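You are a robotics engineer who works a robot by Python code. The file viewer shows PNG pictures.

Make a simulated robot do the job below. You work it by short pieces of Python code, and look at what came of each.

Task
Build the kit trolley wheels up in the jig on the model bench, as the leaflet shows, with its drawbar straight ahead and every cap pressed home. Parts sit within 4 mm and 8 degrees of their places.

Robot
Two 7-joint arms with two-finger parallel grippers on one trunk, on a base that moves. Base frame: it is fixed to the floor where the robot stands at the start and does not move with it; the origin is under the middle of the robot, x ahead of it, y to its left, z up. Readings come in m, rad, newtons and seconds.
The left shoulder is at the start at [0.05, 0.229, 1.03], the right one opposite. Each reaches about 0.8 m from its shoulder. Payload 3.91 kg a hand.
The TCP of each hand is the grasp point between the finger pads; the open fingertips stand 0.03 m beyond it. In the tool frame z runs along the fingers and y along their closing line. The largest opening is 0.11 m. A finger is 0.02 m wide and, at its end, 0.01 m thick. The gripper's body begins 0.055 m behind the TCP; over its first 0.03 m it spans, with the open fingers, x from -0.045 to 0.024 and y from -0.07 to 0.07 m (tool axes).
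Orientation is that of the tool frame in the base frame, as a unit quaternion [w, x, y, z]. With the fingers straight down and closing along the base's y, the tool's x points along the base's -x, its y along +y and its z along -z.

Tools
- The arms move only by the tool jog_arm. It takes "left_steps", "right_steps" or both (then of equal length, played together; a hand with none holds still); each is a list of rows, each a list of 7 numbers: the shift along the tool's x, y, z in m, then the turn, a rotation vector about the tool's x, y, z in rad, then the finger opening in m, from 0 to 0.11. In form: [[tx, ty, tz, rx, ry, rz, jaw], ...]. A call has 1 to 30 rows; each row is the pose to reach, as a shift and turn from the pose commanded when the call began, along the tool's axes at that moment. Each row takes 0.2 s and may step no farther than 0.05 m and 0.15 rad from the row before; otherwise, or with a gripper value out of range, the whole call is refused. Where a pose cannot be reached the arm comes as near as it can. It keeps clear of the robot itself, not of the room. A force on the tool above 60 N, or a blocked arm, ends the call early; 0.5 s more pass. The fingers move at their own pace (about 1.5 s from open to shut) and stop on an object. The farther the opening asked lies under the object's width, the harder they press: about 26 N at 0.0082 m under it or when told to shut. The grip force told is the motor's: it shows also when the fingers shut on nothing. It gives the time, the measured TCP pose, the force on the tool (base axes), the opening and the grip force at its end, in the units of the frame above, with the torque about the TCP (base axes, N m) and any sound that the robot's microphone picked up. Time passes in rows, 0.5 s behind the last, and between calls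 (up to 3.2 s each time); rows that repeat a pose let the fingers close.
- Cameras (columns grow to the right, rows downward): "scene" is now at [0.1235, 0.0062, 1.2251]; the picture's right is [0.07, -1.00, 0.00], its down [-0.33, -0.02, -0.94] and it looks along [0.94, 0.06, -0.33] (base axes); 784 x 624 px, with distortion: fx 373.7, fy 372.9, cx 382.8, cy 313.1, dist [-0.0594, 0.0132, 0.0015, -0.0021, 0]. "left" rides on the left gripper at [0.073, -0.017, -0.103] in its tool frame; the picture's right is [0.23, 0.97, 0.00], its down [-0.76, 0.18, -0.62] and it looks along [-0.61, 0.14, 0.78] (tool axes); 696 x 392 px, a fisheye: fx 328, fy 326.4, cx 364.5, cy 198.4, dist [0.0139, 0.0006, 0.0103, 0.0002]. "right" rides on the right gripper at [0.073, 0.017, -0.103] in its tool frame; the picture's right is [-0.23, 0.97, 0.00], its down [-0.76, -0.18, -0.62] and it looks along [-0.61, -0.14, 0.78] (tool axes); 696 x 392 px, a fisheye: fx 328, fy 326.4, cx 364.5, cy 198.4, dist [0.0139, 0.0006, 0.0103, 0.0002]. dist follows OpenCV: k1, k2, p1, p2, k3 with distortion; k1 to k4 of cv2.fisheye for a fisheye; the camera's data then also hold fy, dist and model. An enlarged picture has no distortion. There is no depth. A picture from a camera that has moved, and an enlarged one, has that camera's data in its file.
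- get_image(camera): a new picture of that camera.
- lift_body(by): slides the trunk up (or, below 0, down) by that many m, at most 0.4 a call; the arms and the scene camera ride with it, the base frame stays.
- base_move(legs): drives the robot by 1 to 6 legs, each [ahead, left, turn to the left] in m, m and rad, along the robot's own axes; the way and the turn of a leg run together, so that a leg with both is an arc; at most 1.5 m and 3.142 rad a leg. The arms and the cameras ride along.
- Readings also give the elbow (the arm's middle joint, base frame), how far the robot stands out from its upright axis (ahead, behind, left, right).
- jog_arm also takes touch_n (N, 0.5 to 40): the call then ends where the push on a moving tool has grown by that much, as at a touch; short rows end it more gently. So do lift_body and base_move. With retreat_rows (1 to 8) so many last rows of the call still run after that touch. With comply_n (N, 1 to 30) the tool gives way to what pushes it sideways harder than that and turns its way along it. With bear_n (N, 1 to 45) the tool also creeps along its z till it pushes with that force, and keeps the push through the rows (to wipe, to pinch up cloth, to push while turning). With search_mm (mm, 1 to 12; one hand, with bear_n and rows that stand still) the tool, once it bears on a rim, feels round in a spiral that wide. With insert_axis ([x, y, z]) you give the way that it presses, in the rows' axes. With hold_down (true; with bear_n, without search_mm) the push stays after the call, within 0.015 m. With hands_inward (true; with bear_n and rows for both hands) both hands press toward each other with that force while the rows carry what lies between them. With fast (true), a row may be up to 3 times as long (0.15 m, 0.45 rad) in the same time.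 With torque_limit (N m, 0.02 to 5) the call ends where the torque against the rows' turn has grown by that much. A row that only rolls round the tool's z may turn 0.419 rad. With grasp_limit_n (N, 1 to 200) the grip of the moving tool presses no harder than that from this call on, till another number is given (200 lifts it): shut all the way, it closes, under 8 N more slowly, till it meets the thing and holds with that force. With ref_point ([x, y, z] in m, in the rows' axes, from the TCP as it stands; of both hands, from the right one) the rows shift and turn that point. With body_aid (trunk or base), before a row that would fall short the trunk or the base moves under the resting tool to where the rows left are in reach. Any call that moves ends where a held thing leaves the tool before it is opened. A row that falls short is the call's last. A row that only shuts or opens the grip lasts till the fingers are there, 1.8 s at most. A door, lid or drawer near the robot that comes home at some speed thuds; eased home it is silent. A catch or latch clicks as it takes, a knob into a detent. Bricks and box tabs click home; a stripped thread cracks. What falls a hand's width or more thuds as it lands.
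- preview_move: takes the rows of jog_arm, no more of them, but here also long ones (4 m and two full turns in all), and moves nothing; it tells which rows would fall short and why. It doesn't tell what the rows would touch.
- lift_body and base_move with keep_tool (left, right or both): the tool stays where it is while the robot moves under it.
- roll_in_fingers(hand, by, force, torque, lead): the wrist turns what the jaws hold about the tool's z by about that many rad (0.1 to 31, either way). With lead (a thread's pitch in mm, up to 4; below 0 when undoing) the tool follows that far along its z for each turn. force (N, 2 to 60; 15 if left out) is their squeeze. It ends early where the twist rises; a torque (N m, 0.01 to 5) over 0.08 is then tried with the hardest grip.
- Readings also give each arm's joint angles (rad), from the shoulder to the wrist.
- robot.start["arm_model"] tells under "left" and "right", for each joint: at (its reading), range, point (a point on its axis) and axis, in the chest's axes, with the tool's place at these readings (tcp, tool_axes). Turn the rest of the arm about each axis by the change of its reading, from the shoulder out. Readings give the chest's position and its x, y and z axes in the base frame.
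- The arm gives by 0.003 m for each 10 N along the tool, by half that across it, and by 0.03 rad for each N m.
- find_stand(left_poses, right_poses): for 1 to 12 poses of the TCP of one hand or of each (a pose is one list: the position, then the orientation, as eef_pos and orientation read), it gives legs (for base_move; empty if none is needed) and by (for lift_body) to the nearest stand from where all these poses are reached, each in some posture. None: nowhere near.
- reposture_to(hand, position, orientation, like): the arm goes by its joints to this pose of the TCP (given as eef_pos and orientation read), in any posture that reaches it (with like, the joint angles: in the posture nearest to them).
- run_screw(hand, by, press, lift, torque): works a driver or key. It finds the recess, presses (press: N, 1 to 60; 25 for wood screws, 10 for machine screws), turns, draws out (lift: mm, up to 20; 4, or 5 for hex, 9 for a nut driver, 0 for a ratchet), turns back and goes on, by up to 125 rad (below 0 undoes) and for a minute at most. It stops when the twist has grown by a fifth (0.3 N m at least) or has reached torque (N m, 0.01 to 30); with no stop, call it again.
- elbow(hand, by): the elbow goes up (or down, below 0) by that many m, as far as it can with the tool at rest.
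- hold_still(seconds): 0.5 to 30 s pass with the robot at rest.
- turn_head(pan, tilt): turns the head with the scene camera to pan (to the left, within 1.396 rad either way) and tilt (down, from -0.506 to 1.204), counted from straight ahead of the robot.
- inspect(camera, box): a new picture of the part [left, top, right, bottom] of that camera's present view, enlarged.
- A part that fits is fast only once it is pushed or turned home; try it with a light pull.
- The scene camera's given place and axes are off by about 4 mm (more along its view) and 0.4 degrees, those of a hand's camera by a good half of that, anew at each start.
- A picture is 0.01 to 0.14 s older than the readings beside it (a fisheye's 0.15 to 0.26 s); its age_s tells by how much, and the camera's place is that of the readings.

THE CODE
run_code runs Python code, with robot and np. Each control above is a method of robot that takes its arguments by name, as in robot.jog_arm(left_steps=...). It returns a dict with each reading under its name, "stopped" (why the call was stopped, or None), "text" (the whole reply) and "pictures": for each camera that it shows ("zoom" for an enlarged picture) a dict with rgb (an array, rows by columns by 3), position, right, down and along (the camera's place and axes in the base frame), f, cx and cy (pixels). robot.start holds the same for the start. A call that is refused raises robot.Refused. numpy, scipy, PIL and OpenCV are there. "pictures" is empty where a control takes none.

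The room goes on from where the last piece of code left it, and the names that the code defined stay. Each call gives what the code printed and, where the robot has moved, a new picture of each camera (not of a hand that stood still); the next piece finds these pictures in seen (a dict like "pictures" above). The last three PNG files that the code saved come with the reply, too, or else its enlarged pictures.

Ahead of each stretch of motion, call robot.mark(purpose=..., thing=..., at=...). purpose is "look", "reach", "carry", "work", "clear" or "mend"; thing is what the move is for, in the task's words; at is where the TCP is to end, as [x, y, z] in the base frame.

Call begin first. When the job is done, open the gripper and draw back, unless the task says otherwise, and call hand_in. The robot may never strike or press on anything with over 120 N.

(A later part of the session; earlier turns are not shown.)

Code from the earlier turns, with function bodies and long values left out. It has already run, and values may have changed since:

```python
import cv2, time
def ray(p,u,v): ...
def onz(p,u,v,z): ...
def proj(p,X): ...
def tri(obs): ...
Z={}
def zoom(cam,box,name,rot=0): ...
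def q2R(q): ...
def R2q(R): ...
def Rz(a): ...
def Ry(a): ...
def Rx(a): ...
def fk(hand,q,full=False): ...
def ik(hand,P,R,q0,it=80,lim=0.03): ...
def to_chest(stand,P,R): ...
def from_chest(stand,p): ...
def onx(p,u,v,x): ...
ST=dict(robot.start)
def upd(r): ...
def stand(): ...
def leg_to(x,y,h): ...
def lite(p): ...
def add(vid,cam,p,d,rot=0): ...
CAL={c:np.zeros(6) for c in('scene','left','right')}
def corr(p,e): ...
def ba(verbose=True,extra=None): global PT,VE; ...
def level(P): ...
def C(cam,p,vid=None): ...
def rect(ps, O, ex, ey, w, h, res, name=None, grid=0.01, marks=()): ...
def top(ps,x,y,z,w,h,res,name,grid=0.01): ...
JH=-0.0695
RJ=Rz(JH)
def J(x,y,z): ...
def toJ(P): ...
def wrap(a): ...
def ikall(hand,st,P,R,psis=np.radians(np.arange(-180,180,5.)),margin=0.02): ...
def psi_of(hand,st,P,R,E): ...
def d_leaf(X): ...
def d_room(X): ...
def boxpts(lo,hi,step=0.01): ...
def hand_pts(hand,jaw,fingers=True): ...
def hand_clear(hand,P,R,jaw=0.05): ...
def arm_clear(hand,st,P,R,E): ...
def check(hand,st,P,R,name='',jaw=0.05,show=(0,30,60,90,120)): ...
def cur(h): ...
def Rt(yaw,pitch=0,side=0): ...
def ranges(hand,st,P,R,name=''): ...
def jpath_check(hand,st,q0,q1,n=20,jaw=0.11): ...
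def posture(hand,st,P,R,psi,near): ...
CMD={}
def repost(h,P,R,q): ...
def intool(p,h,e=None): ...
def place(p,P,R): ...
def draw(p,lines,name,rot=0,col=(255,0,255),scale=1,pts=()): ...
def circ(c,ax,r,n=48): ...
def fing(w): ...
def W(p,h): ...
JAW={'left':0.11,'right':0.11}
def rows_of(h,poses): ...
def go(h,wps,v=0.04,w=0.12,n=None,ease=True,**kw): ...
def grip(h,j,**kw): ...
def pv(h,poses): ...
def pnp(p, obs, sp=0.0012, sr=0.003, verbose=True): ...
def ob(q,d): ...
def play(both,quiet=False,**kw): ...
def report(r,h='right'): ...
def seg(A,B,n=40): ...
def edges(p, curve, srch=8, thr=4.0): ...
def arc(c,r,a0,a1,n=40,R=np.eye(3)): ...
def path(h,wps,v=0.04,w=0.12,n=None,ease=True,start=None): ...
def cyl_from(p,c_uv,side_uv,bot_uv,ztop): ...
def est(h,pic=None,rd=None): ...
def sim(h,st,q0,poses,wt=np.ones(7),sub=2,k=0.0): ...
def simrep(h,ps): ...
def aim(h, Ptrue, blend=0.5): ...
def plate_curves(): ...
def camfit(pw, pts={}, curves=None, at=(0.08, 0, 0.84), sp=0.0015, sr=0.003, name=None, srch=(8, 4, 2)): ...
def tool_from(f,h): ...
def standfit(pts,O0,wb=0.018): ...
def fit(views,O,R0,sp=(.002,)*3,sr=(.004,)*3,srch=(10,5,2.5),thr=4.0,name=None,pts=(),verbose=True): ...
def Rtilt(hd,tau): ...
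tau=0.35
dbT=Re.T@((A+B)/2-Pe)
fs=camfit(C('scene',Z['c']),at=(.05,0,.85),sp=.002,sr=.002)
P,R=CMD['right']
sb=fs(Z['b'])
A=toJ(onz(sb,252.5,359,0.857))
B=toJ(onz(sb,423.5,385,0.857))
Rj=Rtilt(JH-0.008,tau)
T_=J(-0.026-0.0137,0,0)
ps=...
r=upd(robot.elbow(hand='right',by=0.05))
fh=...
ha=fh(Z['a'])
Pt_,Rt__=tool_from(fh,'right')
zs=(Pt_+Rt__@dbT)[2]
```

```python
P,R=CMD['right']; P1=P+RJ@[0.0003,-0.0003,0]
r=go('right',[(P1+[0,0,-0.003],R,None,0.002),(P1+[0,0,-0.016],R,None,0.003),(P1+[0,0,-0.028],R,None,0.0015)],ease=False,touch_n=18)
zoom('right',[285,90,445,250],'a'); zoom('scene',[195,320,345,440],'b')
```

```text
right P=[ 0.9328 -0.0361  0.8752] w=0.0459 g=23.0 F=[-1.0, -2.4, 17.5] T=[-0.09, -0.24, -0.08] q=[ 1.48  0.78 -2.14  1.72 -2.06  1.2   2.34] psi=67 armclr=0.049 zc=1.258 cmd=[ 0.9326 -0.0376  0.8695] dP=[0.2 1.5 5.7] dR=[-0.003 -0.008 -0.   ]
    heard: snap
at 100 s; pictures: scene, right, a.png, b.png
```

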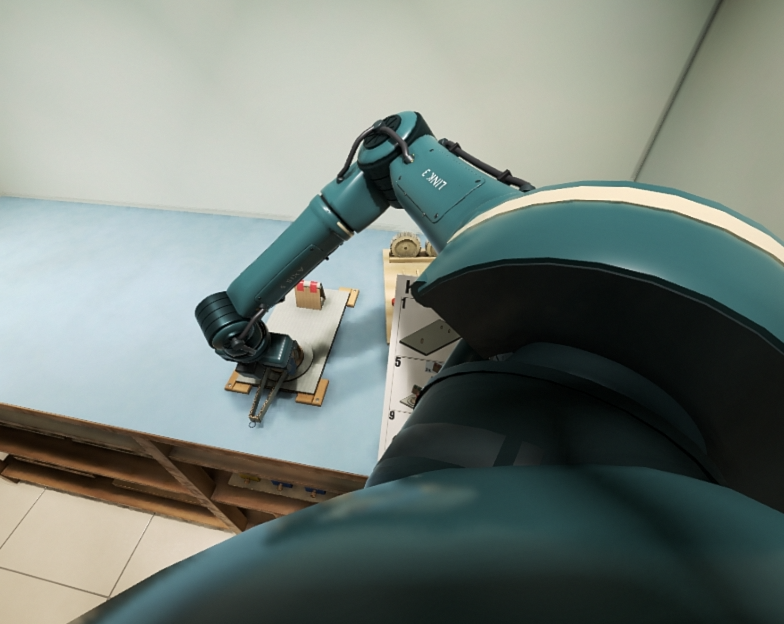

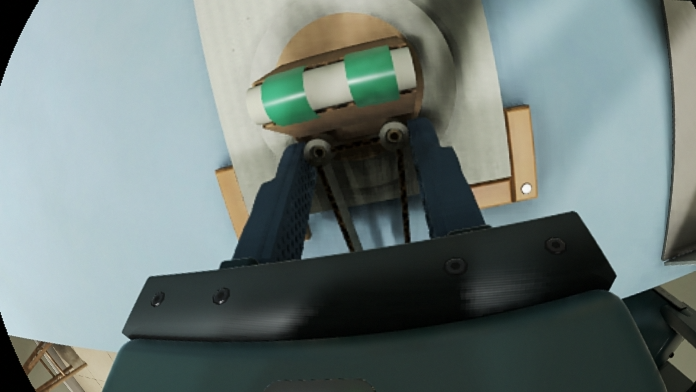

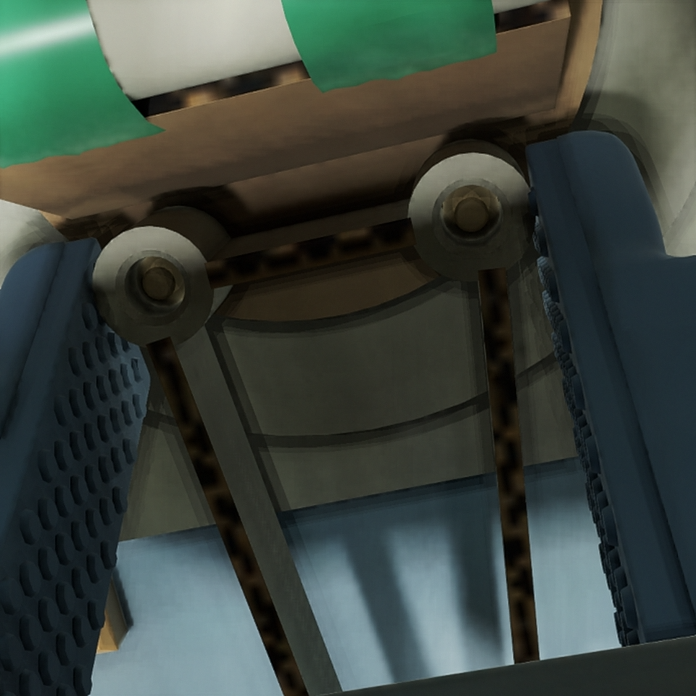

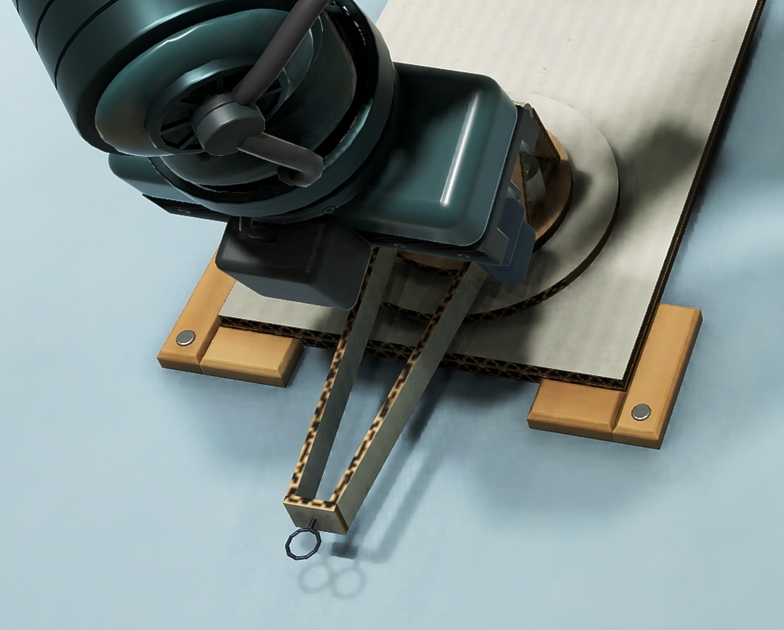

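```python
add('r1','right',Z['t1r'],dict(ax1L=(407,424),ax1R=(604,411)),180)
add('r6','right',Z['c6'],dict(ax1R=(641,514)))
add('l1','left',Z['u2'],dict(ax2R=(526,186)),180)
ba(extra=level,verbose=False); print(CAL['right'])
for n in('ax1L','ax1R','ax2R','blue1','blue2','blue3','blue4','cap1','cap2','cap3','cap4','pin','pFL','pBR'): print(n,PT[n],toJ(PT[n]))
g8=C('right',Z['g8'],'r8'); print('ax2',onz(g8,639,115,0.8315),onz(g8,561,633,0.8315), np.linalg.norm(onz(g8,639,115,0.8315)-onz(g8,561,633,0.8315)),np.linalg.norm(onz(g8,620,160,0.8315)-onz(g8,650,163,0.8315)))
print(np.linalg.norm(PT['ax1L']-PT['ax1R']))
def Rins(side,alpha,gam,flip=False,th=0.0):
    # side: +1 left end, -1 right end; alpha: angle between tool z and the way in; gam>0 leans the wrist toward the robot
    Rb=Rz(JH+th); i=Rb@[0,-side,0]; u=Rb@[np.sin(gam),0,-np.cos(gam)]
    z=np.cos(alpha)*i+np.sin(alpha)*u; x=-np.sin(alpha)*i+np.cos(alpha)*u
    if flip: x=-x
    return np.stack([x,np.cross(z,x),z],1)
st=stand()
for side,gam in((-1,0),(-1,0.3),(-1,0.5),(-1,0.7),(-1,-0.4),(1,0),(1,0.3)):
    R_=Rins(side,np.pi/2,gam,True)
    for jy in (0.155,0.055):
        P_=J(0,side*jy,0.889)-0.027*R_[:,2]; print(side,gam,jy,'hand %.3f'%hand_clear('right',P_,R_,0.006),end=' '); ranges('right',st,P_,R_)
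```

```text
[ 0.0027 -0.0005 -0.0011  0.0016 -0.0015 -0.0012]
ax1L [ 1.1288 -0.4299  0.8452] [ 0.1836 -0.378   0.8452]
ax1R [ 1.1475 -0.5646  0.8463] [ 0.2116 -0.5111  0.8463]
ax2R [ 1.1013 -0.4424  0.8337] [ 0.157  -0.3924  0.8337]
blue1 [ 1.1616 -0.2925  0.8411] [ 0.2067 -0.2387  0.8411]
blue2 [ 1.1499 -0.3252  0.8408] [ 0.1973 -0.2721  0.8408]
blue3 [ 1.0892 -0.4856  0.8398] [ 0.1479 -0.4363  0.8398]
blue4 [ 1.2512 -0.5449  0.8407] [ 0.3137 -0.4842  0.8407]
cap1 [ 1.153  -0.2358  0.8395] [ 0.1943 -0.1827  0.8395]
cap2 [ 1.1368 -0.2818  0.8394] [ 0.1813 -0.2297  0.8394]
cap3 [ 1.1247 -0.3499  0.8398] [ 0.1739 -0.2985  0.8398]
cap4 [ 1.1844 -0.5407  0.84  ] [ 0.2467 -0.4847  0.84  ]
pin [ 0.9719 -0.04    0.852 ] [0.    0.    0.852]
pFL [0.9154 0.0386 0.8321] [-0.0619  0.0745  0.8321]
pBR [ 1.1777 -0.1295  0.8321] [ 0.2116 -0.075   0.8321]
ax2 [ 1.1007 -0.4423  0.8315] [ 1.084  -0.3069  0.8315] 0.13646541565677217 0.006141858078192552
0.13596820238434185
-1 0 0.155 hand -0.005          d=0.352
      b0 [(-70, -35), (70, 120)] best 0.005 at -70 q=[ 1.6  -0.35  2.14  2.05  1.83  1.07 -2.15]
      b1 [(-70, -35), (70, 85)] best 0.005 at -70 q=[ 1.6  -0.35  2.14  2.05 -1.32 -1.07  1.  ]
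      b2 [(10, 65)] best 0.005 at 10 q=[-0.9   2.53 -0.24  2.05 -1.16  0.17  0.12]
      b3 [(15, 65)] best 0.005 at 15 q=[-0.88  2.46 -0.21  2.05  1.82 -0.24 -2.9 ]
-1 0 0.055 hand 0.093          d=0.413
      b0 [(-55, -40), (55, 120)] best 0.103 at -55 q=[ 1.76 -0.34  2.32  1.79  1.53  0.87 -1.76]
      b1 [(-55, -40), (55, 100)] best 0.103 at -55 q=[ 1.76 -0.34  2.32  1.79 -1.62 -0.87  1.39]
      b2 [(25, 45)] best 0.089 at 25 q=[-1.04  2.51  0.11  1.79 -1.05  0.47  0.1 ]
      b3 [(30, 45)] best 0.086 at 30 q=[-1.05  2.44  0.17  1.79  1.98 -0.53 -2.98]
-1 0.3 0.155 hand 0.007          d=0.313
      b0 [(-50, -45), (65, 120)] best 0.025 at -50 q=[ 1.82 -0.34  2.49  2.2   2.28  0.57 -2.58]
      b1 [(-50, -45), (65, 110)] best 0.025 at -50 q=[ 1.82 -0.34  2.49  2.2  -0.86 -0.57  0.56]
      b2 [(20, 55)] best 0.025 at 20 q=[-0.95  2.48 -0.08  2.2  -2.26  0.6   1.26]
      b3 [(20, 55)] best 0.025 at 20 q=[-0.95  2.48 -0.08  2.2   0.88 -0.6  -1.89]
-1 0.3 0.055 hand 0.101          d=0.380
      b0 [(55, 120)] best 0.061 at 55 q=[ 1.86  0.92 -2.52  1.93 -1.96  1.02  0.74]
      b1 [(55, 120)] best 0.061 at 55 q=[ 1.86  0.92 -2.52  1.93  1.18 -1.02 -2.4 ]
      b2 [(30, 35)] best 0.095 at 30 q=[-1.09  2.54  0.22  1.93 -1.82  0.68  0.89]
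      b3 [(30, 35)] best 0.095 at 30 q=[-1.09  2.54  0.22  1.93  1.32 -0.68 -2.25]
-1 0.5 0.155 hand 0.008          d=0.300
      b0 [(65, 115)] best 0.011 at 65 q=[ 1.65  1.24 -2.41  2.25 -2.45  1.36  0.91]
      b1 [(65, 115)] best 0.011 at 65 q=[ 1.65  1.24 -2.41  2.25  0.7  -1.36 -2.24]
      b2 [(25, 40)] best 0.045 at 25 q=[-1.08  2.48  0.06  2.25 -2.38  0.93  1.42]
      b3 [(25, 40)] best 0.045 at 25 q=[-1.08  2.48  0.06  2.25  0.76 -0.93 -1.72]
-1 0.5 0.055 hand 0.108          d=0.370
      b0 [(55, 120)] best 0.064 at 55 q=[ 1.78  0.84 -2.49  1.97 -2.15  1.2   0.96]
      b1 [(55, 120)] best 0.064 at 55 q=[ 1.78  0.84 -2.49  1.97  0.99 -1.2  -2.18]
-1 0.7 0.155 hand 0.008          d=0.299
      b0 [(60, 90)] best 0.016 at 60 q=[ 1.6   1.06 -2.48  2.25 -2.56  1.54  1.14]
      b1 [(60, 120)] best 0.016 at 60 q=[ 1.6   1.06 -2.48  2.25  0.58 -1.54 -2.  ]
-1 0.7 0.055 hand 0.108          d=0.369
      b0 [(55, 105)] best 0.066 at 55 q=[ 1.68  0.74 -2.46  1.98 -2.27  1.41  1.12]
      b1 [(55, 120)] best 0.066 at 55 q=[ 1.68  0.74 -2.46  1.98  0.87 -1.41 -2.02]
-1 -0.4 0.155 hand 0.009          d=0.424
      b0 [(-90, -30), (65, 120)] best 0.045 at -30 q=[ 1.92  0.26  2.54  1.74  0.98  0.9  -1.82]
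      b1 [(-90, -30), (65, 120)] best 0.045 at -30 q=[ 1.92  0.26  2.54  1.74 -2.16 -0.9   1.32]
      b2 [(0, 55)] best 0.046 at 0 q=[-1.03  2.53 -0.33  1.74  0.31  0.65 -1.36]
      b3 [(0, 0), (25, 55)] best 0.046 at 0 q=[-1.03  2.53 -0.33  1.74 -2.83 -0.65  1.78]
-1 -0.4 0.055 hand 0.109          d=0.476
      b0 [(-90, -35), (55, 120)] best 0.112 at -45 q=[ 1.75 -0.01  2.41  1.49  1.2   1.18 -1.63]
      b1 [(-90, -35), (55, 120)] best 0.112 at -45 q=[ 1.75 -0.01  2.41  1.49 -1.94 -1.18  1.52]
1 0 0.155 hand 0.256          d=0.578
      b0 [(-90, -40), (40, 40)] best 0.206 at -60 q=[ 1.51 -0.25  2.13  0.79  1.18  1.12  2.27]
      b1 [(-90, -40), (40, 120)] best 0.206 at -60 q=[ 1.51 -0.25  2.13  0.79 -1.96 -1.12 -0.87]
1 0 0.055 hand 0.156          d=0.495
      b0 [(-55, -40), (65, 80)] best 0.202 at -55 q=[ 1.68 -0.36  2.28  1.38  1.3   0.94  1.85]
      b1 [(-55, -40), (45, 120)] best 0.202 at -55 q=[ 1.68 -0.36  2.28  1.38 -1.84 -0.94 -1.3 ]
1 0.3 0.155 hand 0.256          d=0.555
      b0 [(-45, -40), (40, 100)] best 0.233 at -45 q=[ 1.63 -0.36  2.42  1.    0.68  0.75  2.53]
      b1 [(-45, -40), (40, 120)] best 0.233 at -45 q=[ 1.63 -0.36  2.42  1.   -2.46 -0.75 -0.61]
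1 0.3 0.055 hand 0.156          d=0.468
      b0 [(45, 120)] best 0.136 at 45 q=[ 1.81  0.56 -2.53  1.53 -1.6   0.91 -2.57]
      b1 [(45, 120)] best 0.136 at 45 q=[ 1.81  0.56 -2.53  1.53  1.54 -0.91  0.57]
at 100 s; pictures: none, as the robot has not moved
```

```python
P,R=CMD['right']; P1=P+[0,0,0.0055]
robot.mark(purpose='clear',thing='drawbar',at=[float(P[0]),float(P[1]),0.93])
r=play({'right':[(P1,R,JAW['right']),(P1,R,0.057)]},quiet=True)
u=PT['ax1L']-PT['ax1R']; u[2]=0; u/=np.linalg.norm(u); ah=np.arctan2(u[1],u[0]); Ra=Rt(np.pi+ah); print(ah)
Pa=PT['ax1R']+0.007*u; Pa[2]=0.846+0.024
robot.mark(purpose='reach',thing='first axle',at=[float(x) for x in Pa])
ps=path('right',[(P1+[-0.006,0,0.04],R,0.057,0.025),([0.96,-0.05,0.975],Rtilt(0.1,0.25),0.05),([1.11,-0.22,0.985],Rt(np.pi+0.8),0.035),([1.145,-0.48,0.97],Rt(np.pi+ah-0.1),0.025),(Pa+[0,0,0.06],Ra,0.022),(Pa+[0,0,0.028],Ra,0.022,0.012)],w=0.135)
o=simrep('right',ps+[(Pa,Ra,0.02)]); print(o[-3:])
```

```text
1.7086894583840895
sim n=24 end q=[ 1.99  2.12 -2.31  1.14 -1.62  1.14 -1.49] psi 68..87 end 78  min arm 0.009 hand 0.063 err 0.0001
[[ 1.9017  2.1382 -2.1704  1.2151 -1.6313  1.2141 -1.4607 80.5     0.0243  0.1188  0.0001]
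 [ 1.9118  2.1356 -2.1873  1.2068 -1.6301  1.2051 -1.4634 80.1996  0.0225  0.1188  0.    ]
 [ 1.9913  2.1173 -2.3116  1.1429 -1.6193  1.1434 -1.4851 78.1371  0.0094  0.1187  0.    ]]
at 101 s; pictures: scene, right
```

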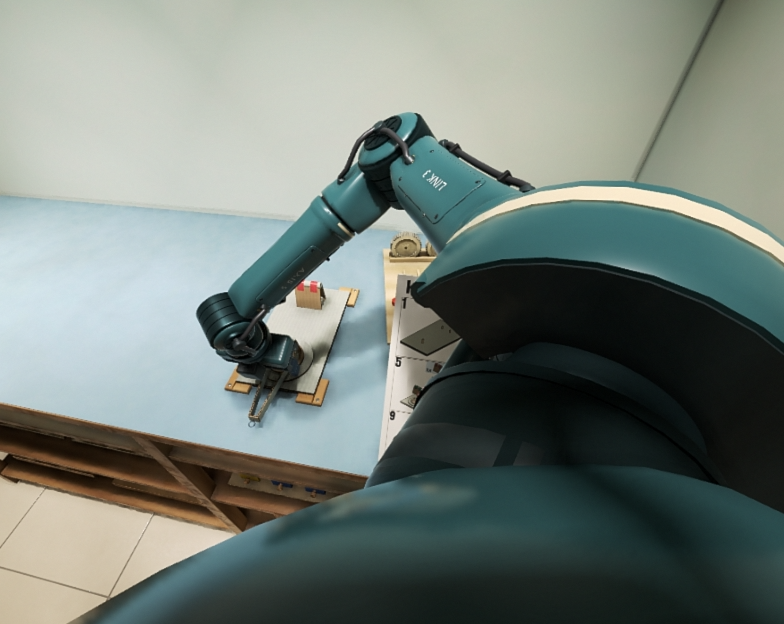

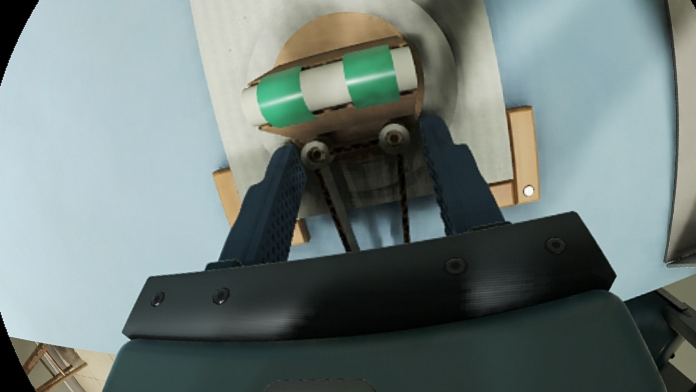

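```python
def listq(h,st,P,R,psis=range(-40,100,10),pos=True):
    Q,E,PS,d=ikall(h,st,np.array(P),R,psis=np.radians(list(psis))); print('d=%.3f hand %.3f'%(d,hand_clear(h,np.array(P),R,0.03)))
    for q,e,ps_ in sorted(zip(Q.tolist(),E.tolist(),PS),key=lambda t:t[2]):
        if pos is None or (q[5]>0)==pos: print('  ',round(np.degrees(ps_)),np.round(q,2),np.round(e,3),round(arm_clear(h,st,np.array(P),R,np.array(e)),3))
st=stand(); listq('right',st,Pa,Ra); listq('right',st,Pa+[0,0,0.05],Ra)
Pl=np.array([1.0985,-0.4245,0.8595]); listq('right',st,Pl,Rt(np.pi+1.694))
```

```text
d=0.535 hand 0.119
   -40 [ 1.73  1.16  2.35  1.14  0.99  0.79 -2.63] [ 1.    -0.39   1.262] 0.097
   -30 [ 1.92  1.23  2.33  1.14  0.78  0.72 -2.55] [ 0.996 -0.412  1.276] 0.102
   -20 [ 2.14  1.29  2.26  1.14  0.54  0.66 -2.43] [ 0.991 -0.435  1.286] 0.104
   -20 [-1.    1.85 -0.88  1.14  0.54  0.66 -2.43] [ 0.991 -0.435  1.286] 0.104
   -10 [ 2.44  1.34  2.12  1.14  0.28  0.62 -2.28] [ 0.983 -0.459  1.292] 0.104
   -10 [-0.7   1.8  -1.02  1.14  0.28  0.62 -2.28] [ 0.983 -0.459  1.292] 0.104
   0 [ 2.85  1.38  1.87  1.14  0.    0.61 -2.12] [ 0.974 -0.483  1.294] 0.101
   0 [-0.29  1.76 -1.27  1.14  0.    0.61 -2.12] [ 0.974 -0.483  1.294] 0.101
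   10 [ 0.22  1.75 -1.63  1.14 -0.28  0.62 -1.95] [ 0.963 -0.506  1.292] 0.097
   20 [ 0.7   1.77 -1.96  1.14 -0.54  0.66 -1.81] [ 0.951 -0.528  1.286] 0.09
   30 [ 1.08  1.81 -2.17  1.14 -0.78  0.72 -1.69] [ 0.938 -0.548  1.276] 0.081
   40 [ 1.35  1.87 -2.29  1.14 -0.99  0.79 -1.6 ] [ 0.924 -0.565  1.262] 0.07
   50 [ 1.56  1.94 -2.34  1.14 -1.18  0.88 -1.54] [ 0.911 -0.579  1.245] 0.057
   60 [ 1.73  2.   -2.35  1.14 -1.35  0.97 -1.5 ] [ 0.898 -0.59   1.226] 0.041
   70 [ 1.88  2.07 -2.34  1.14 -1.5   1.07 -1.49] [ 0.885 -0.596  1.204] 0.024
   80 [-1.13  1.01  0.84  1.14 -1.65  1.16 -1.49] [ 0.874 -0.599  1.181] 0.006
   80 [ 2.02  2.13 -2.3   1.14 -1.65  1.16 -1.49] [ 0.874 -0.599  1.181] 0.006
   90 [-1.    0.95  0.88  1.14 -1.79  1.26 -1.5 ] [ 0.865 -0.597  1.157] -0.013
   90 [ 2.14  2.19 -2.26  1.14 -1.79  1.26 -1.5 ] [ 0.865 -0.597  1.157] -0.013
d=0.518 hand 0.119
   -40 [ 1.99  1.09  2.08  1.25  0.97  0.84 -2.65] [ 0.998 -0.38   1.301] 0.125
   -30 [ 2.19  1.14  2.05  1.25  0.77  0.76 -2.56] [ 0.993 -0.403  1.317] 0.129
   -30 [-0.95  2.   -1.1   1.25  0.77  0.76 -2.56] [ 0.993 -0.403  1.317] 0.129
   -20 [ 2.42  1.18  1.98  1.25  0.53  0.7  -2.44] [ 0.986 -0.428  1.328] 0.129
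   -20 [-0.72  1.96 -1.16  1.25  0.53  0.7  -2.44] [ 0.986 -0.428  1.328] 0.129
   -10 [ 2.68  1.22  1.88  1.25  0.27  0.66 -2.29] [ 0.977 -0.454  1.335] 0.129
   -10 [-0.46  1.92 -1.26  1.25  0.27  0.66 -2.29] [ 0.977 -0.454  1.335] 0.129
   0 [-0.16  1.9  -1.4   1.25  0.    0.65 -2.12] [ 0.966 -0.48   1.338] 0.128
   10 [ 0.15  1.89 -1.55  1.25 -0.27  0.66 -1.95] [ 0.954 -0.505  1.335] 0.124
   20 [ 0.47  1.9  -1.71  1.25 -0.53  0.7  -1.8 ] [ 0.942 -0.529  1.328] 0.118
   30 [ 0.77  1.92 -1.85  1.25 -0.77  0.76 -1.67] [ 0.928 -0.551  1.317] 0.11
   40 [ 1.04  1.95 -1.96  1.25 -0.97  0.84 -1.58] [ 0.915 -0.571  1.301] 0.09
   50 [ 1.27  1.99 -2.03  1.25 -1.15  0.93 -1.52] [ 0.902 -0.587  1.282] 0.073
   60 [ 1.48  2.04 -2.08  1.25 -1.32  1.03 -1.47] [ 0.889 -0.599  1.26 ] 0.059
   70 [ 1.66  2.09 -2.1   1.25 -1.47  1.13 -1.45] [ 0.878 -0.607  1.235] 0.051
   80 [ 1.83  2.14 -2.1   1.25 -1.61  1.24 -1.45] [ 0.868 -0.611  1.209] 0.037
   90 [ 1.99  2.19 -2.08  1.25 -1.75  1.34 -1.46] [ 0.859 -0.61   1.182] 0.017
d=0.463 hand 0.059
   -40 [ 1.78  0.79  2.37  1.56  1.3   0.64 -2.73] [ 0.989 -0.277  1.287] 0.07
   -30 [ 1.9   0.87  2.41  1.56  1.11  0.52 -2.65] [ 0.993 -0.307  1.305] 0.076
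   -20 [ 2.03  0.97  2.43  1.56  0.85  0.42 -2.5 ] [ 0.995 -0.339  1.318] 0.079
   -20 [-1.11  2.18 -0.71  1.56  0.85  0.42 -2.5 ] [ 0.995 -0.339  1.318] 0.079
   -10 [ 2.18  1.06  2.43  1.56  0.48  0.34 -2.23] [ 0.993 -0.373  1.326] 0.081
   -10 [-0.96  2.08 -0.71  1.56  0.48  0.34 -2.23] [ 0.993 -0.373  1.326] 0.081
   0 [ 2.36  1.15  2.4   1.56  0.    0.31 -1.85] [ 0.989 -0.407  1.329] 0.081
   0 [-0.78  1.99 -0.74  1.56  0.    0.31 -1.85] [ 0.989 -0.407  1.329] 0.081
   10 [ 2.59  1.23  2.31  1.56 -0.48  0.34 -1.47] [ 0.983 -0.441  1.326] 0.079
   10 [-0.55  1.91 -0.83  1.56 -0.48  0.34 -1.47] [ 0.983 -0.441  1.326] 0.079
   20 [ 2.91  1.31  2.13  1.56 -0.85  0.42 -1.21] [ 0.973 -0.474  1.318] 0.076
   20 [-0.23  1.83 -1.01  1.56 -0.85  0.42 -1.21] [ 0.973 -0.474  1.318] 0.076
   30 [ 0.25  1.79 -1.35  1.56 -1.11  0.52 -1.05] [ 0.962 -0.504  1.305] 0.071
   40 [ 0.82  1.79 -1.78  1.56 -1.3   0.64 -0.97] [ 0.949 -0.531  1.287] 0.063
   50 [ 1.29  1.83 -2.12  1.56 -1.45  0.76 -0.93] [ 0.934 -0.554  1.265] 0.052
   60 [ 1.62  1.91 -2.31  1.56 -1.58  0.88 -0.93] [ 0.918 -0.571  1.24 ] 0.038
   70 [ 1.86  1.99 -2.4   1.56 -1.7   1.01 -0.94] [ 0.902 -0.584  1.212] 0.02
   80 [-1.11  1.06  0.71  1.56 -1.81  1.13 -0.96] [ 0.885 -0.59   1.182] -0.001
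   80 [ 2.04  2.08 -2.43  1.56 -1.81  1.13 -0.96] [ 0.885 -0.59   1.182] -0.001
   90 [-0.96  0.97  0.71  1.56 -1.92  1.25 -1.  ] [ 0.869 -0.591  1.151] -0.025
   90 [ 2.18  2.17 -2.43  1.56 -1.92  1.25 -1.  ] [ 0.869 -0.591  1.151] -0.025
at 101 s; pictures: none, as the robot has not moved
```

```python
P,R=CMD['right']
ps=path('right',[(P+[-0.006,0,0.04],R,0.057,0.025),(P+[0.0,0,0.085],Rtilt(JH,0.3),0.03)])
o=simrep('right',ps); q0=o[-1,:7]
Ph=Pa+[0,0,0.05]; q1=posture('right',st,Ph,Ra,30,[0.77,1.92,-1.85,1.25,-0.77,0.76,-1.67])
print(jpath_check('right',st,q0,q1,n=14,jaw=0.03))
o=sim('right',st,q1,path('right',[(Pa,Ra)],start=(Ph,Ra),v=0.012)); print(o[-1])
```

```text
sim n=5 end q=[ 1.66  0.91 -2.08  1.87 -1.91  1.32  2.23] psi 68..72 end 72  min arm 0.053 hand 0.140 err 0.0001
[[ 0.9325 -0.0376  0.96    0.1405  0.0867 17.186 ]
 [ 0.944  -0.0672  0.9334  0.1098  0.0623 11.6223]
 [ 0.9547 -0.0983  0.9097  0.0793  0.0391  8.883 ]
 [ 0.9655 -0.1307  0.8891  0.0482  0.0193  9.9315]
 [ 0.977  -0.1645  0.8717  0.0159  0.0088 12.802 ]
 [ 0.9897 -0.1999  0.8576  0.0109  0.0147 15.6404]
 [ 1.0041 -0.237   0.8471  0.001   0.0298 17.7215]
 [ 1.0203 -0.2763  0.8405 -0.0134  0.0405 18.7545]
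 [ 1.0384 -0.3179  0.8382  0.0029  0.0492 18.6069]
 [ 1.0582 -0.3621  0.841   0.0267  0.0577 17.2271]
 [ 1.0795 -0.4086  0.8497  0.052   0.0672 14.6183]
 [ 1.1017 -0.4573  0.8652  0.0794  0.0786 10.825 ]
 [ 1.1243 -0.5073  0.8883  0.1053  0.0929  5.9229]
 [ 1.1466 -0.5577  0.92    0.1188  0.1098     nan]]
[ 0.8364  1.7826 -2.0394  1.143  -0.6232  0.6784 -1.7646 23.1976  0.0875  0.1187  0.    ]
at 101 s; pictures: none, as the robot has not moved
```

```python
t0=time.time()
def mk(xv,zv): return path('right',[(P+[-0.006,0,0.04],R,0.057,0.025),([0.96,-0.05,0.975],Rtilt(0.1,0.25),0.05),([xv-0.04,-0.22,zv],Rt(np.pi+0.8),0.035),([xv,-0.40,zv-0.01],Rt(np.pi+1.3),0.03),([(xv+Pa[0])/2,-0.52,0.95],Rt(np.pi+ah-0.05),0.025),(Pa+[0,0,0.055],Ra,0.022),(Pa+[0,0,0.028],Ra,0.022,0.012)],w=0.135)
for xv in (1.17,1.2,1.23):
    for zv in (0.96,0.985):
        print(xv,zv,end=' '); o=simrep('right',mk(xv,zv)+[(Pa,Ra,0.02)])
print(time.time()-t0)
```

```text
1.17 0.96 sim n=24 end q=[ 1.92  2.09 -2.33  1.14 -1.55  1.09 -1.48] psi 68..80 end 73  min arm 0.019 hand 0.067 err 0.0001
1.17 0.985 sim n=24 end q=[ 1.97  2.11 -2.32  1.14 -1.6   1.13 -1.48] psi 68..85 end 77  min arm 0.012 hand 0.067 err 0.0001
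1.2 0.96 sim n=25 end q=[ 1.89  2.07 -2.33  1.14 -1.51  1.07 -1.49] psi 68..78 end 70  min arm 0.023 hand 0.072 err 0.0001
1.2 0.985 sim n=25 end q=[ 1.95  2.1  -2.32  1.14 -1.57  1.11 -1.48] psi 68..82 end 75  min arm 0.016 hand 0.073 err 0.0001
1.23 0.96 sim n=26 end q=[ 1.82  2.04 -2.34  1.14 -1.43  1.02 -1.49] psi 66..74 end 66  min arm 0.032 hand 0.077 err 0.0001
1.23 0.985 sim n=26 end q=[ 1.89  2.07 -2.33  1.14 -1.51  1.07 -1.49] psi 68..78 end 71  min arm 0.023 hand 0.077 err 0.0001
0.9509797096252441
at 101 s; pictures: none, as the robot has not moved
```

```python
ps=path('right',[(P+[-0.006,0,0.04],R,0.057,0.025),([0.96,-0.05,0.975],Rtilt(0.1,0.25),0.05),([1.10,-0.19,0.99],Rt(np.pi+0.7),0.03),([1.14,-0.33,0.99],Rt(np.pi+1.1),0.022)],w=0.135)
o=simrep('right',ps); q0=o[-1,:7]
for psi in (40,45,50):
    q1=posture('right',st,Ph,Ra,psi,[1.04,1.95,-1.96,1.25,-0.97,0.84,-1.58]); print(psi,q1); print(jpath_check('right',st,q0,q1,n=7,jaw=0.03))
    o2=sim('right',st,q1,path('right',[(Pa,Ra)],start=(Ph,Ra),v=0.012)); print(o2[-1])
```

```text
sim n=14 end q=[ 1.86  1.83 -2.02  1.58 -1.65  1.4  -0.21] psi 68..86 end 86  min arm 0.054 hand 0.068 err 0.0001
40 [ 1.0366  1.9504 -1.9611  1.2485 -0.9711  0.8424 -1.5804]
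[[ 1.1399 -0.33    0.99    0.1056  0.0808     nan]
 [ 1.1333 -0.3579  0.9616  0.104   0.0813  4.1709]
 [ 1.1292 -0.3901  0.9395  0.105   0.0812  6.7921]
 [ 1.1282 -0.4265  0.9238  0.1087  0.0825  7.7201]
 [ 1.1309 -0.4668  0.9148  0.1143  0.0859  6.8829]
 [ 1.137  -0.5108  0.9133  0.1187  0.0892  4.2856]
 [ 1.1466 -0.5577  0.92    0.1188  0.0895     nan]]
[ 1.1323  1.8247 -2.2005  1.143  -0.8211  0.7328 -1.6694 31.791   0.0793  0.1187  0.    ]
45 [ 1.1578  1.9705 -2.0019  1.2485 -1.0645  0.8864 -1.5446]
[[ 1.1399 -0.33    0.99    0.1056  0.0808     nan]
 [ 1.1355 -0.3583  0.9633  0.1058  0.0804  3.612 ]
 [ 1.1329 -0.3907  0.9421  0.1079  0.0797  5.8728]
 [ 1.1325 -0.4271  0.9266  0.1122  0.0802  6.6737]
 [ 1.1347 -0.4673  0.9173  0.1175  0.0827  5.9569]
 [ 1.1395 -0.511   0.9148  0.1207  0.0828  3.7182]
 [ 1.1466 -0.5577  0.92    0.1188  0.0806     nan]]
[ 1.267   1.8523 -2.2589  1.143  -0.9238  0.7684 -1.6256 36.6389  0.074   0.1187  0.    ]
50 [ 1.2712  1.9922 -2.0345  1.2485 -1.1528  0.9328 -1.5154]
[[ 1.1399 -0.33    0.99    0.1056  0.0808     nan]
 [ 1.1376 -0.3589  0.9651  0.1075  0.0795  3.0903]
 [ 1.1364 -0.3915  0.9449  0.1108  0.0781  5.015 ]
 [ 1.1367 -0.4279  0.9297  0.1156  0.0778  5.6952]
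 [ 1.1385 -0.4679  0.9201  0.1207  0.079   5.0862]
 [ 1.1418 -0.5113  0.9166  0.1228  0.0771  3.1803]
 [ 1.1466 -0.5577  0.92    0.1188  0.0726     nan]]
[ 1.3923  1.8839 -2.3018  1.143  -1.0274  0.8097 -1.5862 41.8413  0.0679  0.1187  0.    ]
at 101 s; pictures: none, as the robot has not moved
```

```python
r=play({'right':ps})
q1=posture('right',stand(),Ph,Ra,45,[1.16,1.97,-2.0,1.25,-1.06,0.89,-1.54])
r=repost('right',Ph,Ra,q1); RD10=dict(ST)
zoom('right',[250,0,470,200],'a')
```

```text
right P=[ 1.1403 -0.3314  0.989 ] w=0.0226 g=0.0 F=[-0.6, -0.1, 0.4] T=[0.02, 0.01, 0.02] q=[ 1.76  1.81 -1.96  1.57 -1.61  1.38 -0.22] psi=84 armclr=0.085 zc=1.257 cmd=[ 1.14 -0.33  0.99] dP=[ 0.3 -1.4 -1. ] dR=[0.002 0.004 0.003]
right P=[ 1.1463 -0.5588  0.9201] w=0.0226 g=0.1 F=[0.4, -0.2, -0.3] T=[0.0, 0.02, 0.02] q=[ 1.11  1.95 -2.    1.24 -1.02  0.86 -1.56] psi=43 armclr=0.084 zc=1.262 cmd=[ 1.1466 -0.5576  0.92  ] dP=[-0.3 -1.2  0.1] dR=[-0.002  0.001 -0.003]
at 106 s; pictures: scene, right, a.png
```

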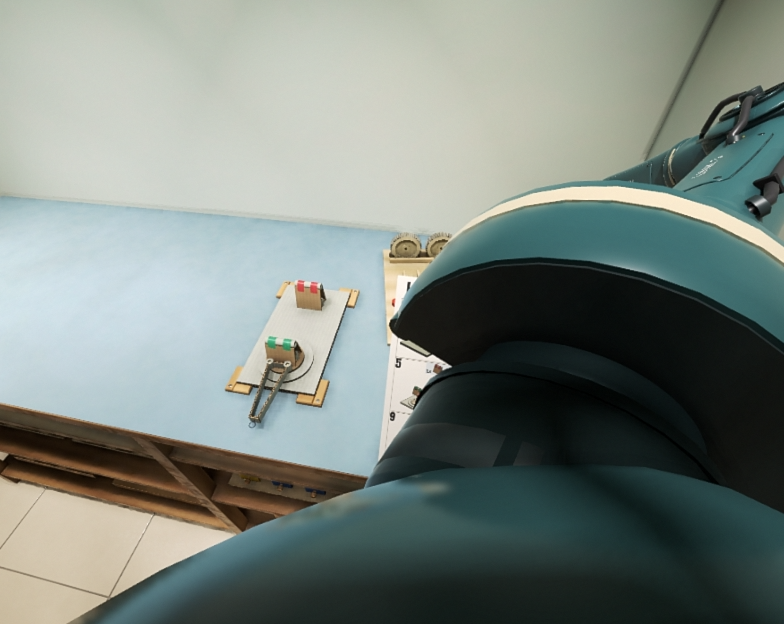

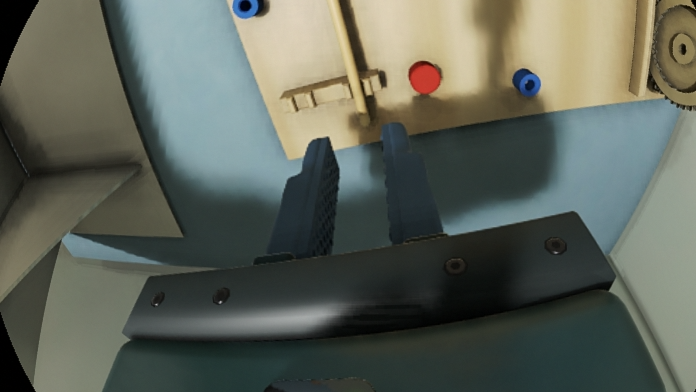

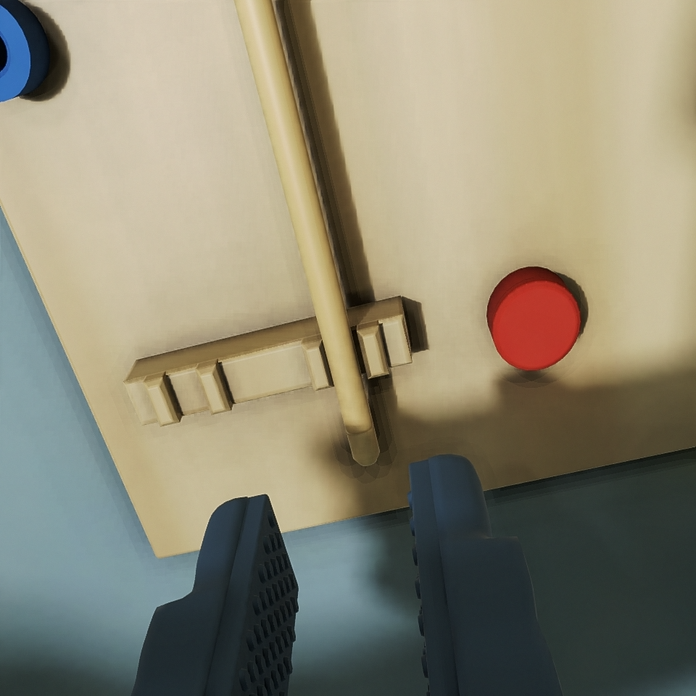

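```python
za=Z['a']; pw=W(za,'right'); Pe,Re=est('right',za); print(Pe)
add('r10','right',za,dict(ax1R=(366,463),cap4=(536,321)))
tip=onz(pw,366,463,0.8457); s2=onz(pw,255,0,0.8457); blk=onz(pw,375,379,0.849); u=(s2-tip)/np.linalg.norm(s2-tip); ah=np.arctan2(u[1],u[0])
print(tip,ah,(blk-tip)@u,Re.T@(tip-Pe))
Ra=Rt(np.pi+ah); seen['right']=za
Pg=aim('right',tip+0.0065*u+[0,0,0.024],0.4); print(Pg)
r=go('right',[(Pg+[0,0,0.015],Ra,0.020,0.02),(Pg,Ra,0.018,0.008)])
zoom('right',[300,60,420,200],'a')
```

```text
[ 1.1465 -0.5581  0.9203]
[ 1.1489 -0.5678  0.8457] 1.6962211531504858 0.019126670600269846 [-0.0098  0.0012  0.0746]
[ 1.1481 -0.5611  0.8696]
right P=[ 1.149  -0.5618  0.8684] w=0.0179 g=0.0 F=[-0.3, -0.4, -0.3] T=[0.03, -0.02, -0.02] q=[ 1.23  1.82 -2.29  1.1  -0.82  0.75 -1.68] psi=33 armclr=0.077 zc=1.262 cmd=[ 1.1481 -0.5611  0.8696] dP=[ 0.9 -0.7 -1.2] dR=[0.    0.    0.001]
at 108 s; pictures: scene, right, a.png
```

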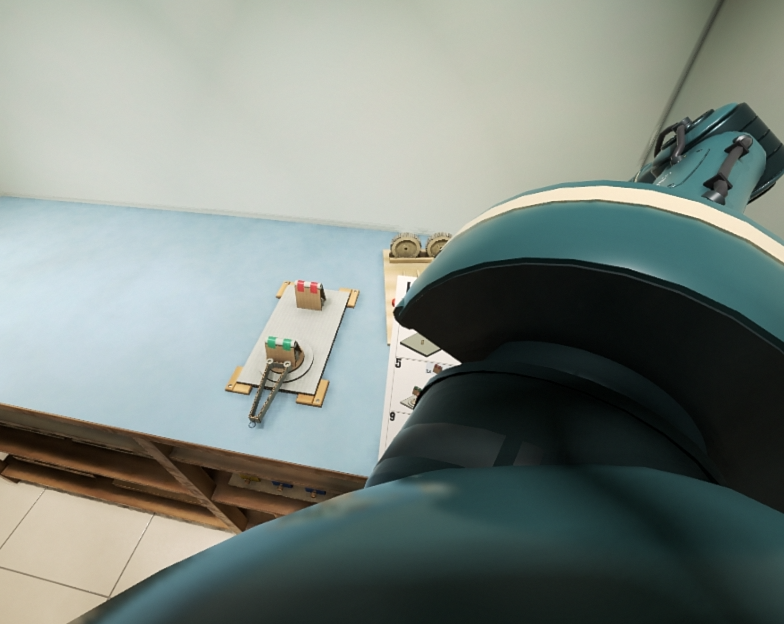

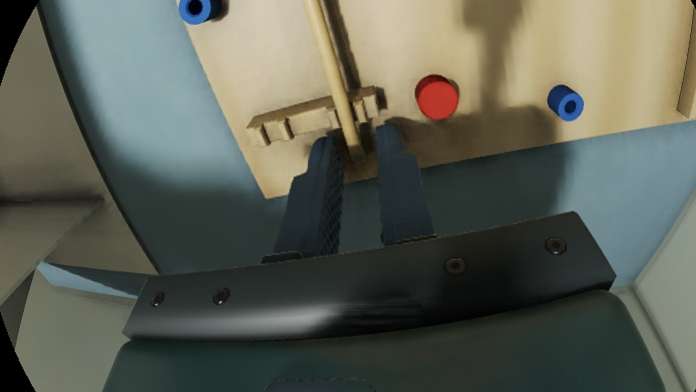

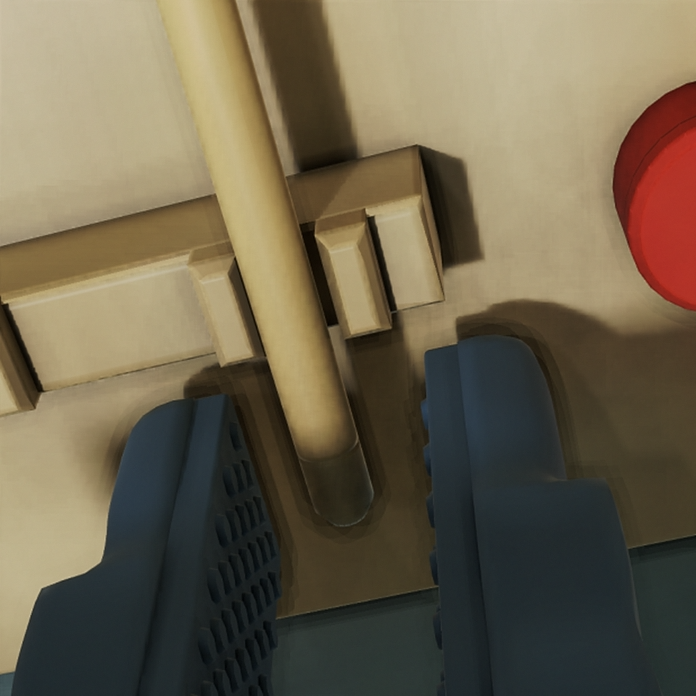

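```python
pt=intool(Z['a'],'right'); print(onz(pt,346,524,0.023),onz(pt,197,0,0.023),onz(pt,391,330,0.020))
r=grip('right',0.0)
zoom('right',[280,0,420,200],'a')
P,R=CMD['right']; Rj=Rins(-1,np.pi/2,0,True); print(Rj)
ZA=0.8885; T_=J(0.1594,-0.028-0.131-0.008,ZA+0.023)
ps=path('right',[(P+[0,0,0.03],R,None,0.015),(P+[0,0.04,0.075],R),(T_+[0.005,-0.12,0.035],Rj),(T_+[0,-0.025,0.003],Rj),(T_,Rj,None,0.012)])
o=simrep('right',ps); print(o[-1])
ps2=path('right',[(J(0.1594,-0.062,ZA+0.023),Rj)],start=(T_,Rj),v=0.01); print(sim('right',stand(),o[-1,:7],ps2)[[3,7,-1]])
```

```text
[-0.0035 -0.0004  0.023 ] [ 0.046  -0.0003  0.023 ] [0.0168 0.0087 0.02  ]
right P=[ 1.149  -0.5618  0.8684] w=0.0051 g=25.6 F=[0.2, -0.4, 0.3] T=[-0.02, 0.03, 0.04] q=[ 1.23  1.82 -2.29  1.1  -0.82  0.75 -1.68] psi=33 armclr=0.077 zc=1.262 cmd=[ 1.1481 -0.5611  0.8696] dP=[ 0.9 -0.7 -1.2] dR=[0.    0.    0.001]
[[ 0.0694  0.9976  0.    ]
 [ 0.9976 -0.0694  0.    ]
 [ 0.      0.     -1.    ]]
sim n=15 end q=[ 0.97  1.45 -1.42  1.47 -1.6   1.12 -0.37] psi 34..73 end 73  min arm 0.075 hand 0.075 err 0.0000
[ 0.9687  1.4497 -1.4159  1.4705 -1.5989  1.1228 -0.3727 72.9287  0.0752  0.0752  0.    ]
[[ 1.0013  1.3621 -1.4002  1.4046 -1.6228  1.1698 -0.3513 76.5378  0.0708  0.0808  0.    ]
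 [ 1.0399  1.2572 -1.3886  1.3133 -1.6458  1.2166 -0.3397 80.2884  0.0629  0.0998  0.    ]
 [ 1.0804  1.1433 -1.3824  1.1993 -1.6646  1.2562 -0.3427 83.7037  0.0528  0.1274  0.    ]]
at 109 s; pictures: scene, right, a.png
```

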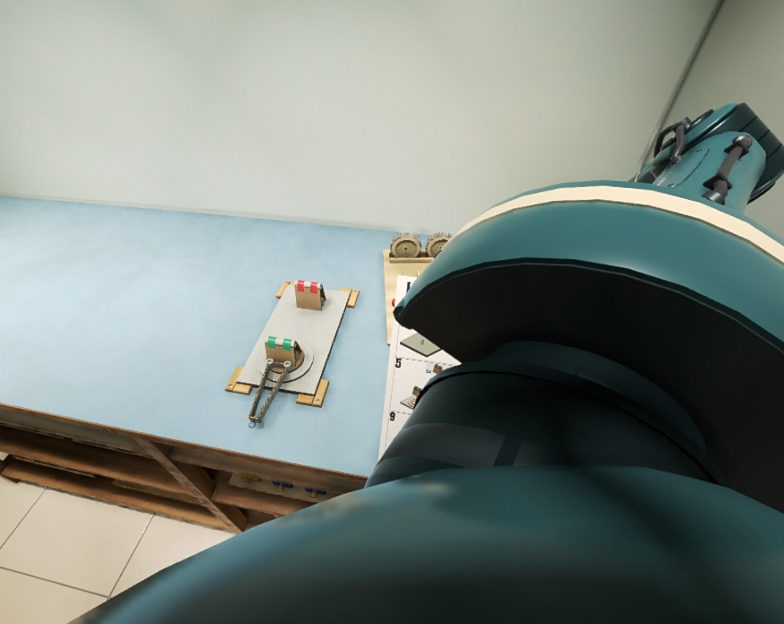

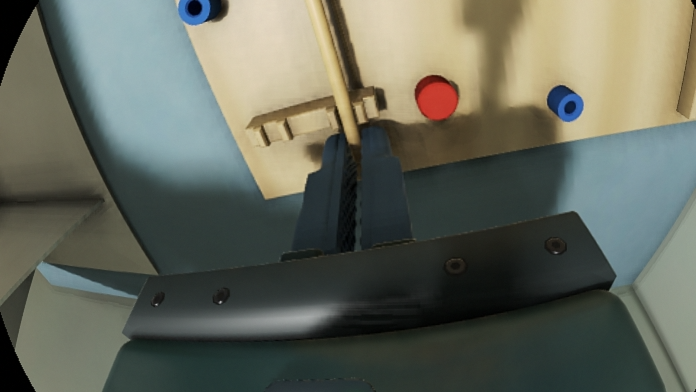

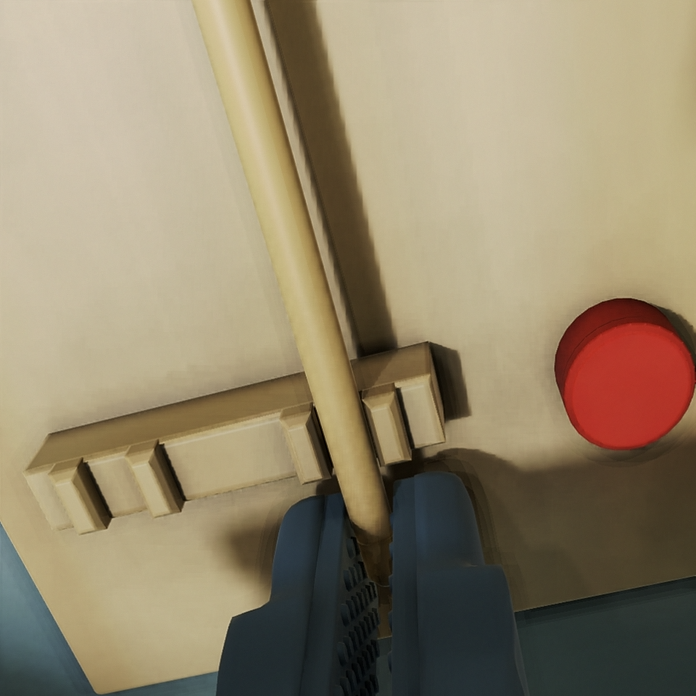

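```python
T_=J(0.1594,-0.171,ZA+0.023)
robot.mark(purpose='carry',thing='first axle',at=[float(x) for x in J(0.1594,-0.066,ZA+0.023)])
ps=path('right',[(P+[0,0,0.025],R,None,0.012),(P+[0,0.04,0.07],R),(T_+[0.005,-0.12,0.03],Rj),(T_+[0,-0.03,0.002],Rj),(T_,Rj,None,0.012)])
r=play({'right':ps})
zoom('right',[150,0,560,200],'a'); zoom('scene',[280,260,410,340],'b')
```

```text
right P=[ 1.1188 -0.223   0.9129] w=0.0050 g=26.0 F=[-0.7, 0.0, 0.6] T=[0.0, 0.02, 0.01] q=[ 0.92  1.46 -1.36  1.48 -1.6   1.13 -0.38] psi=72 armclr=0.076 zc=1.259 cmd=[ 1.119  -0.2217  0.9115] dP=[-0.2 -1.3  1.4] dR=[-0.    -0.003  0.002]
at 112 s; pictures: scene, right, a.png, b.png
```

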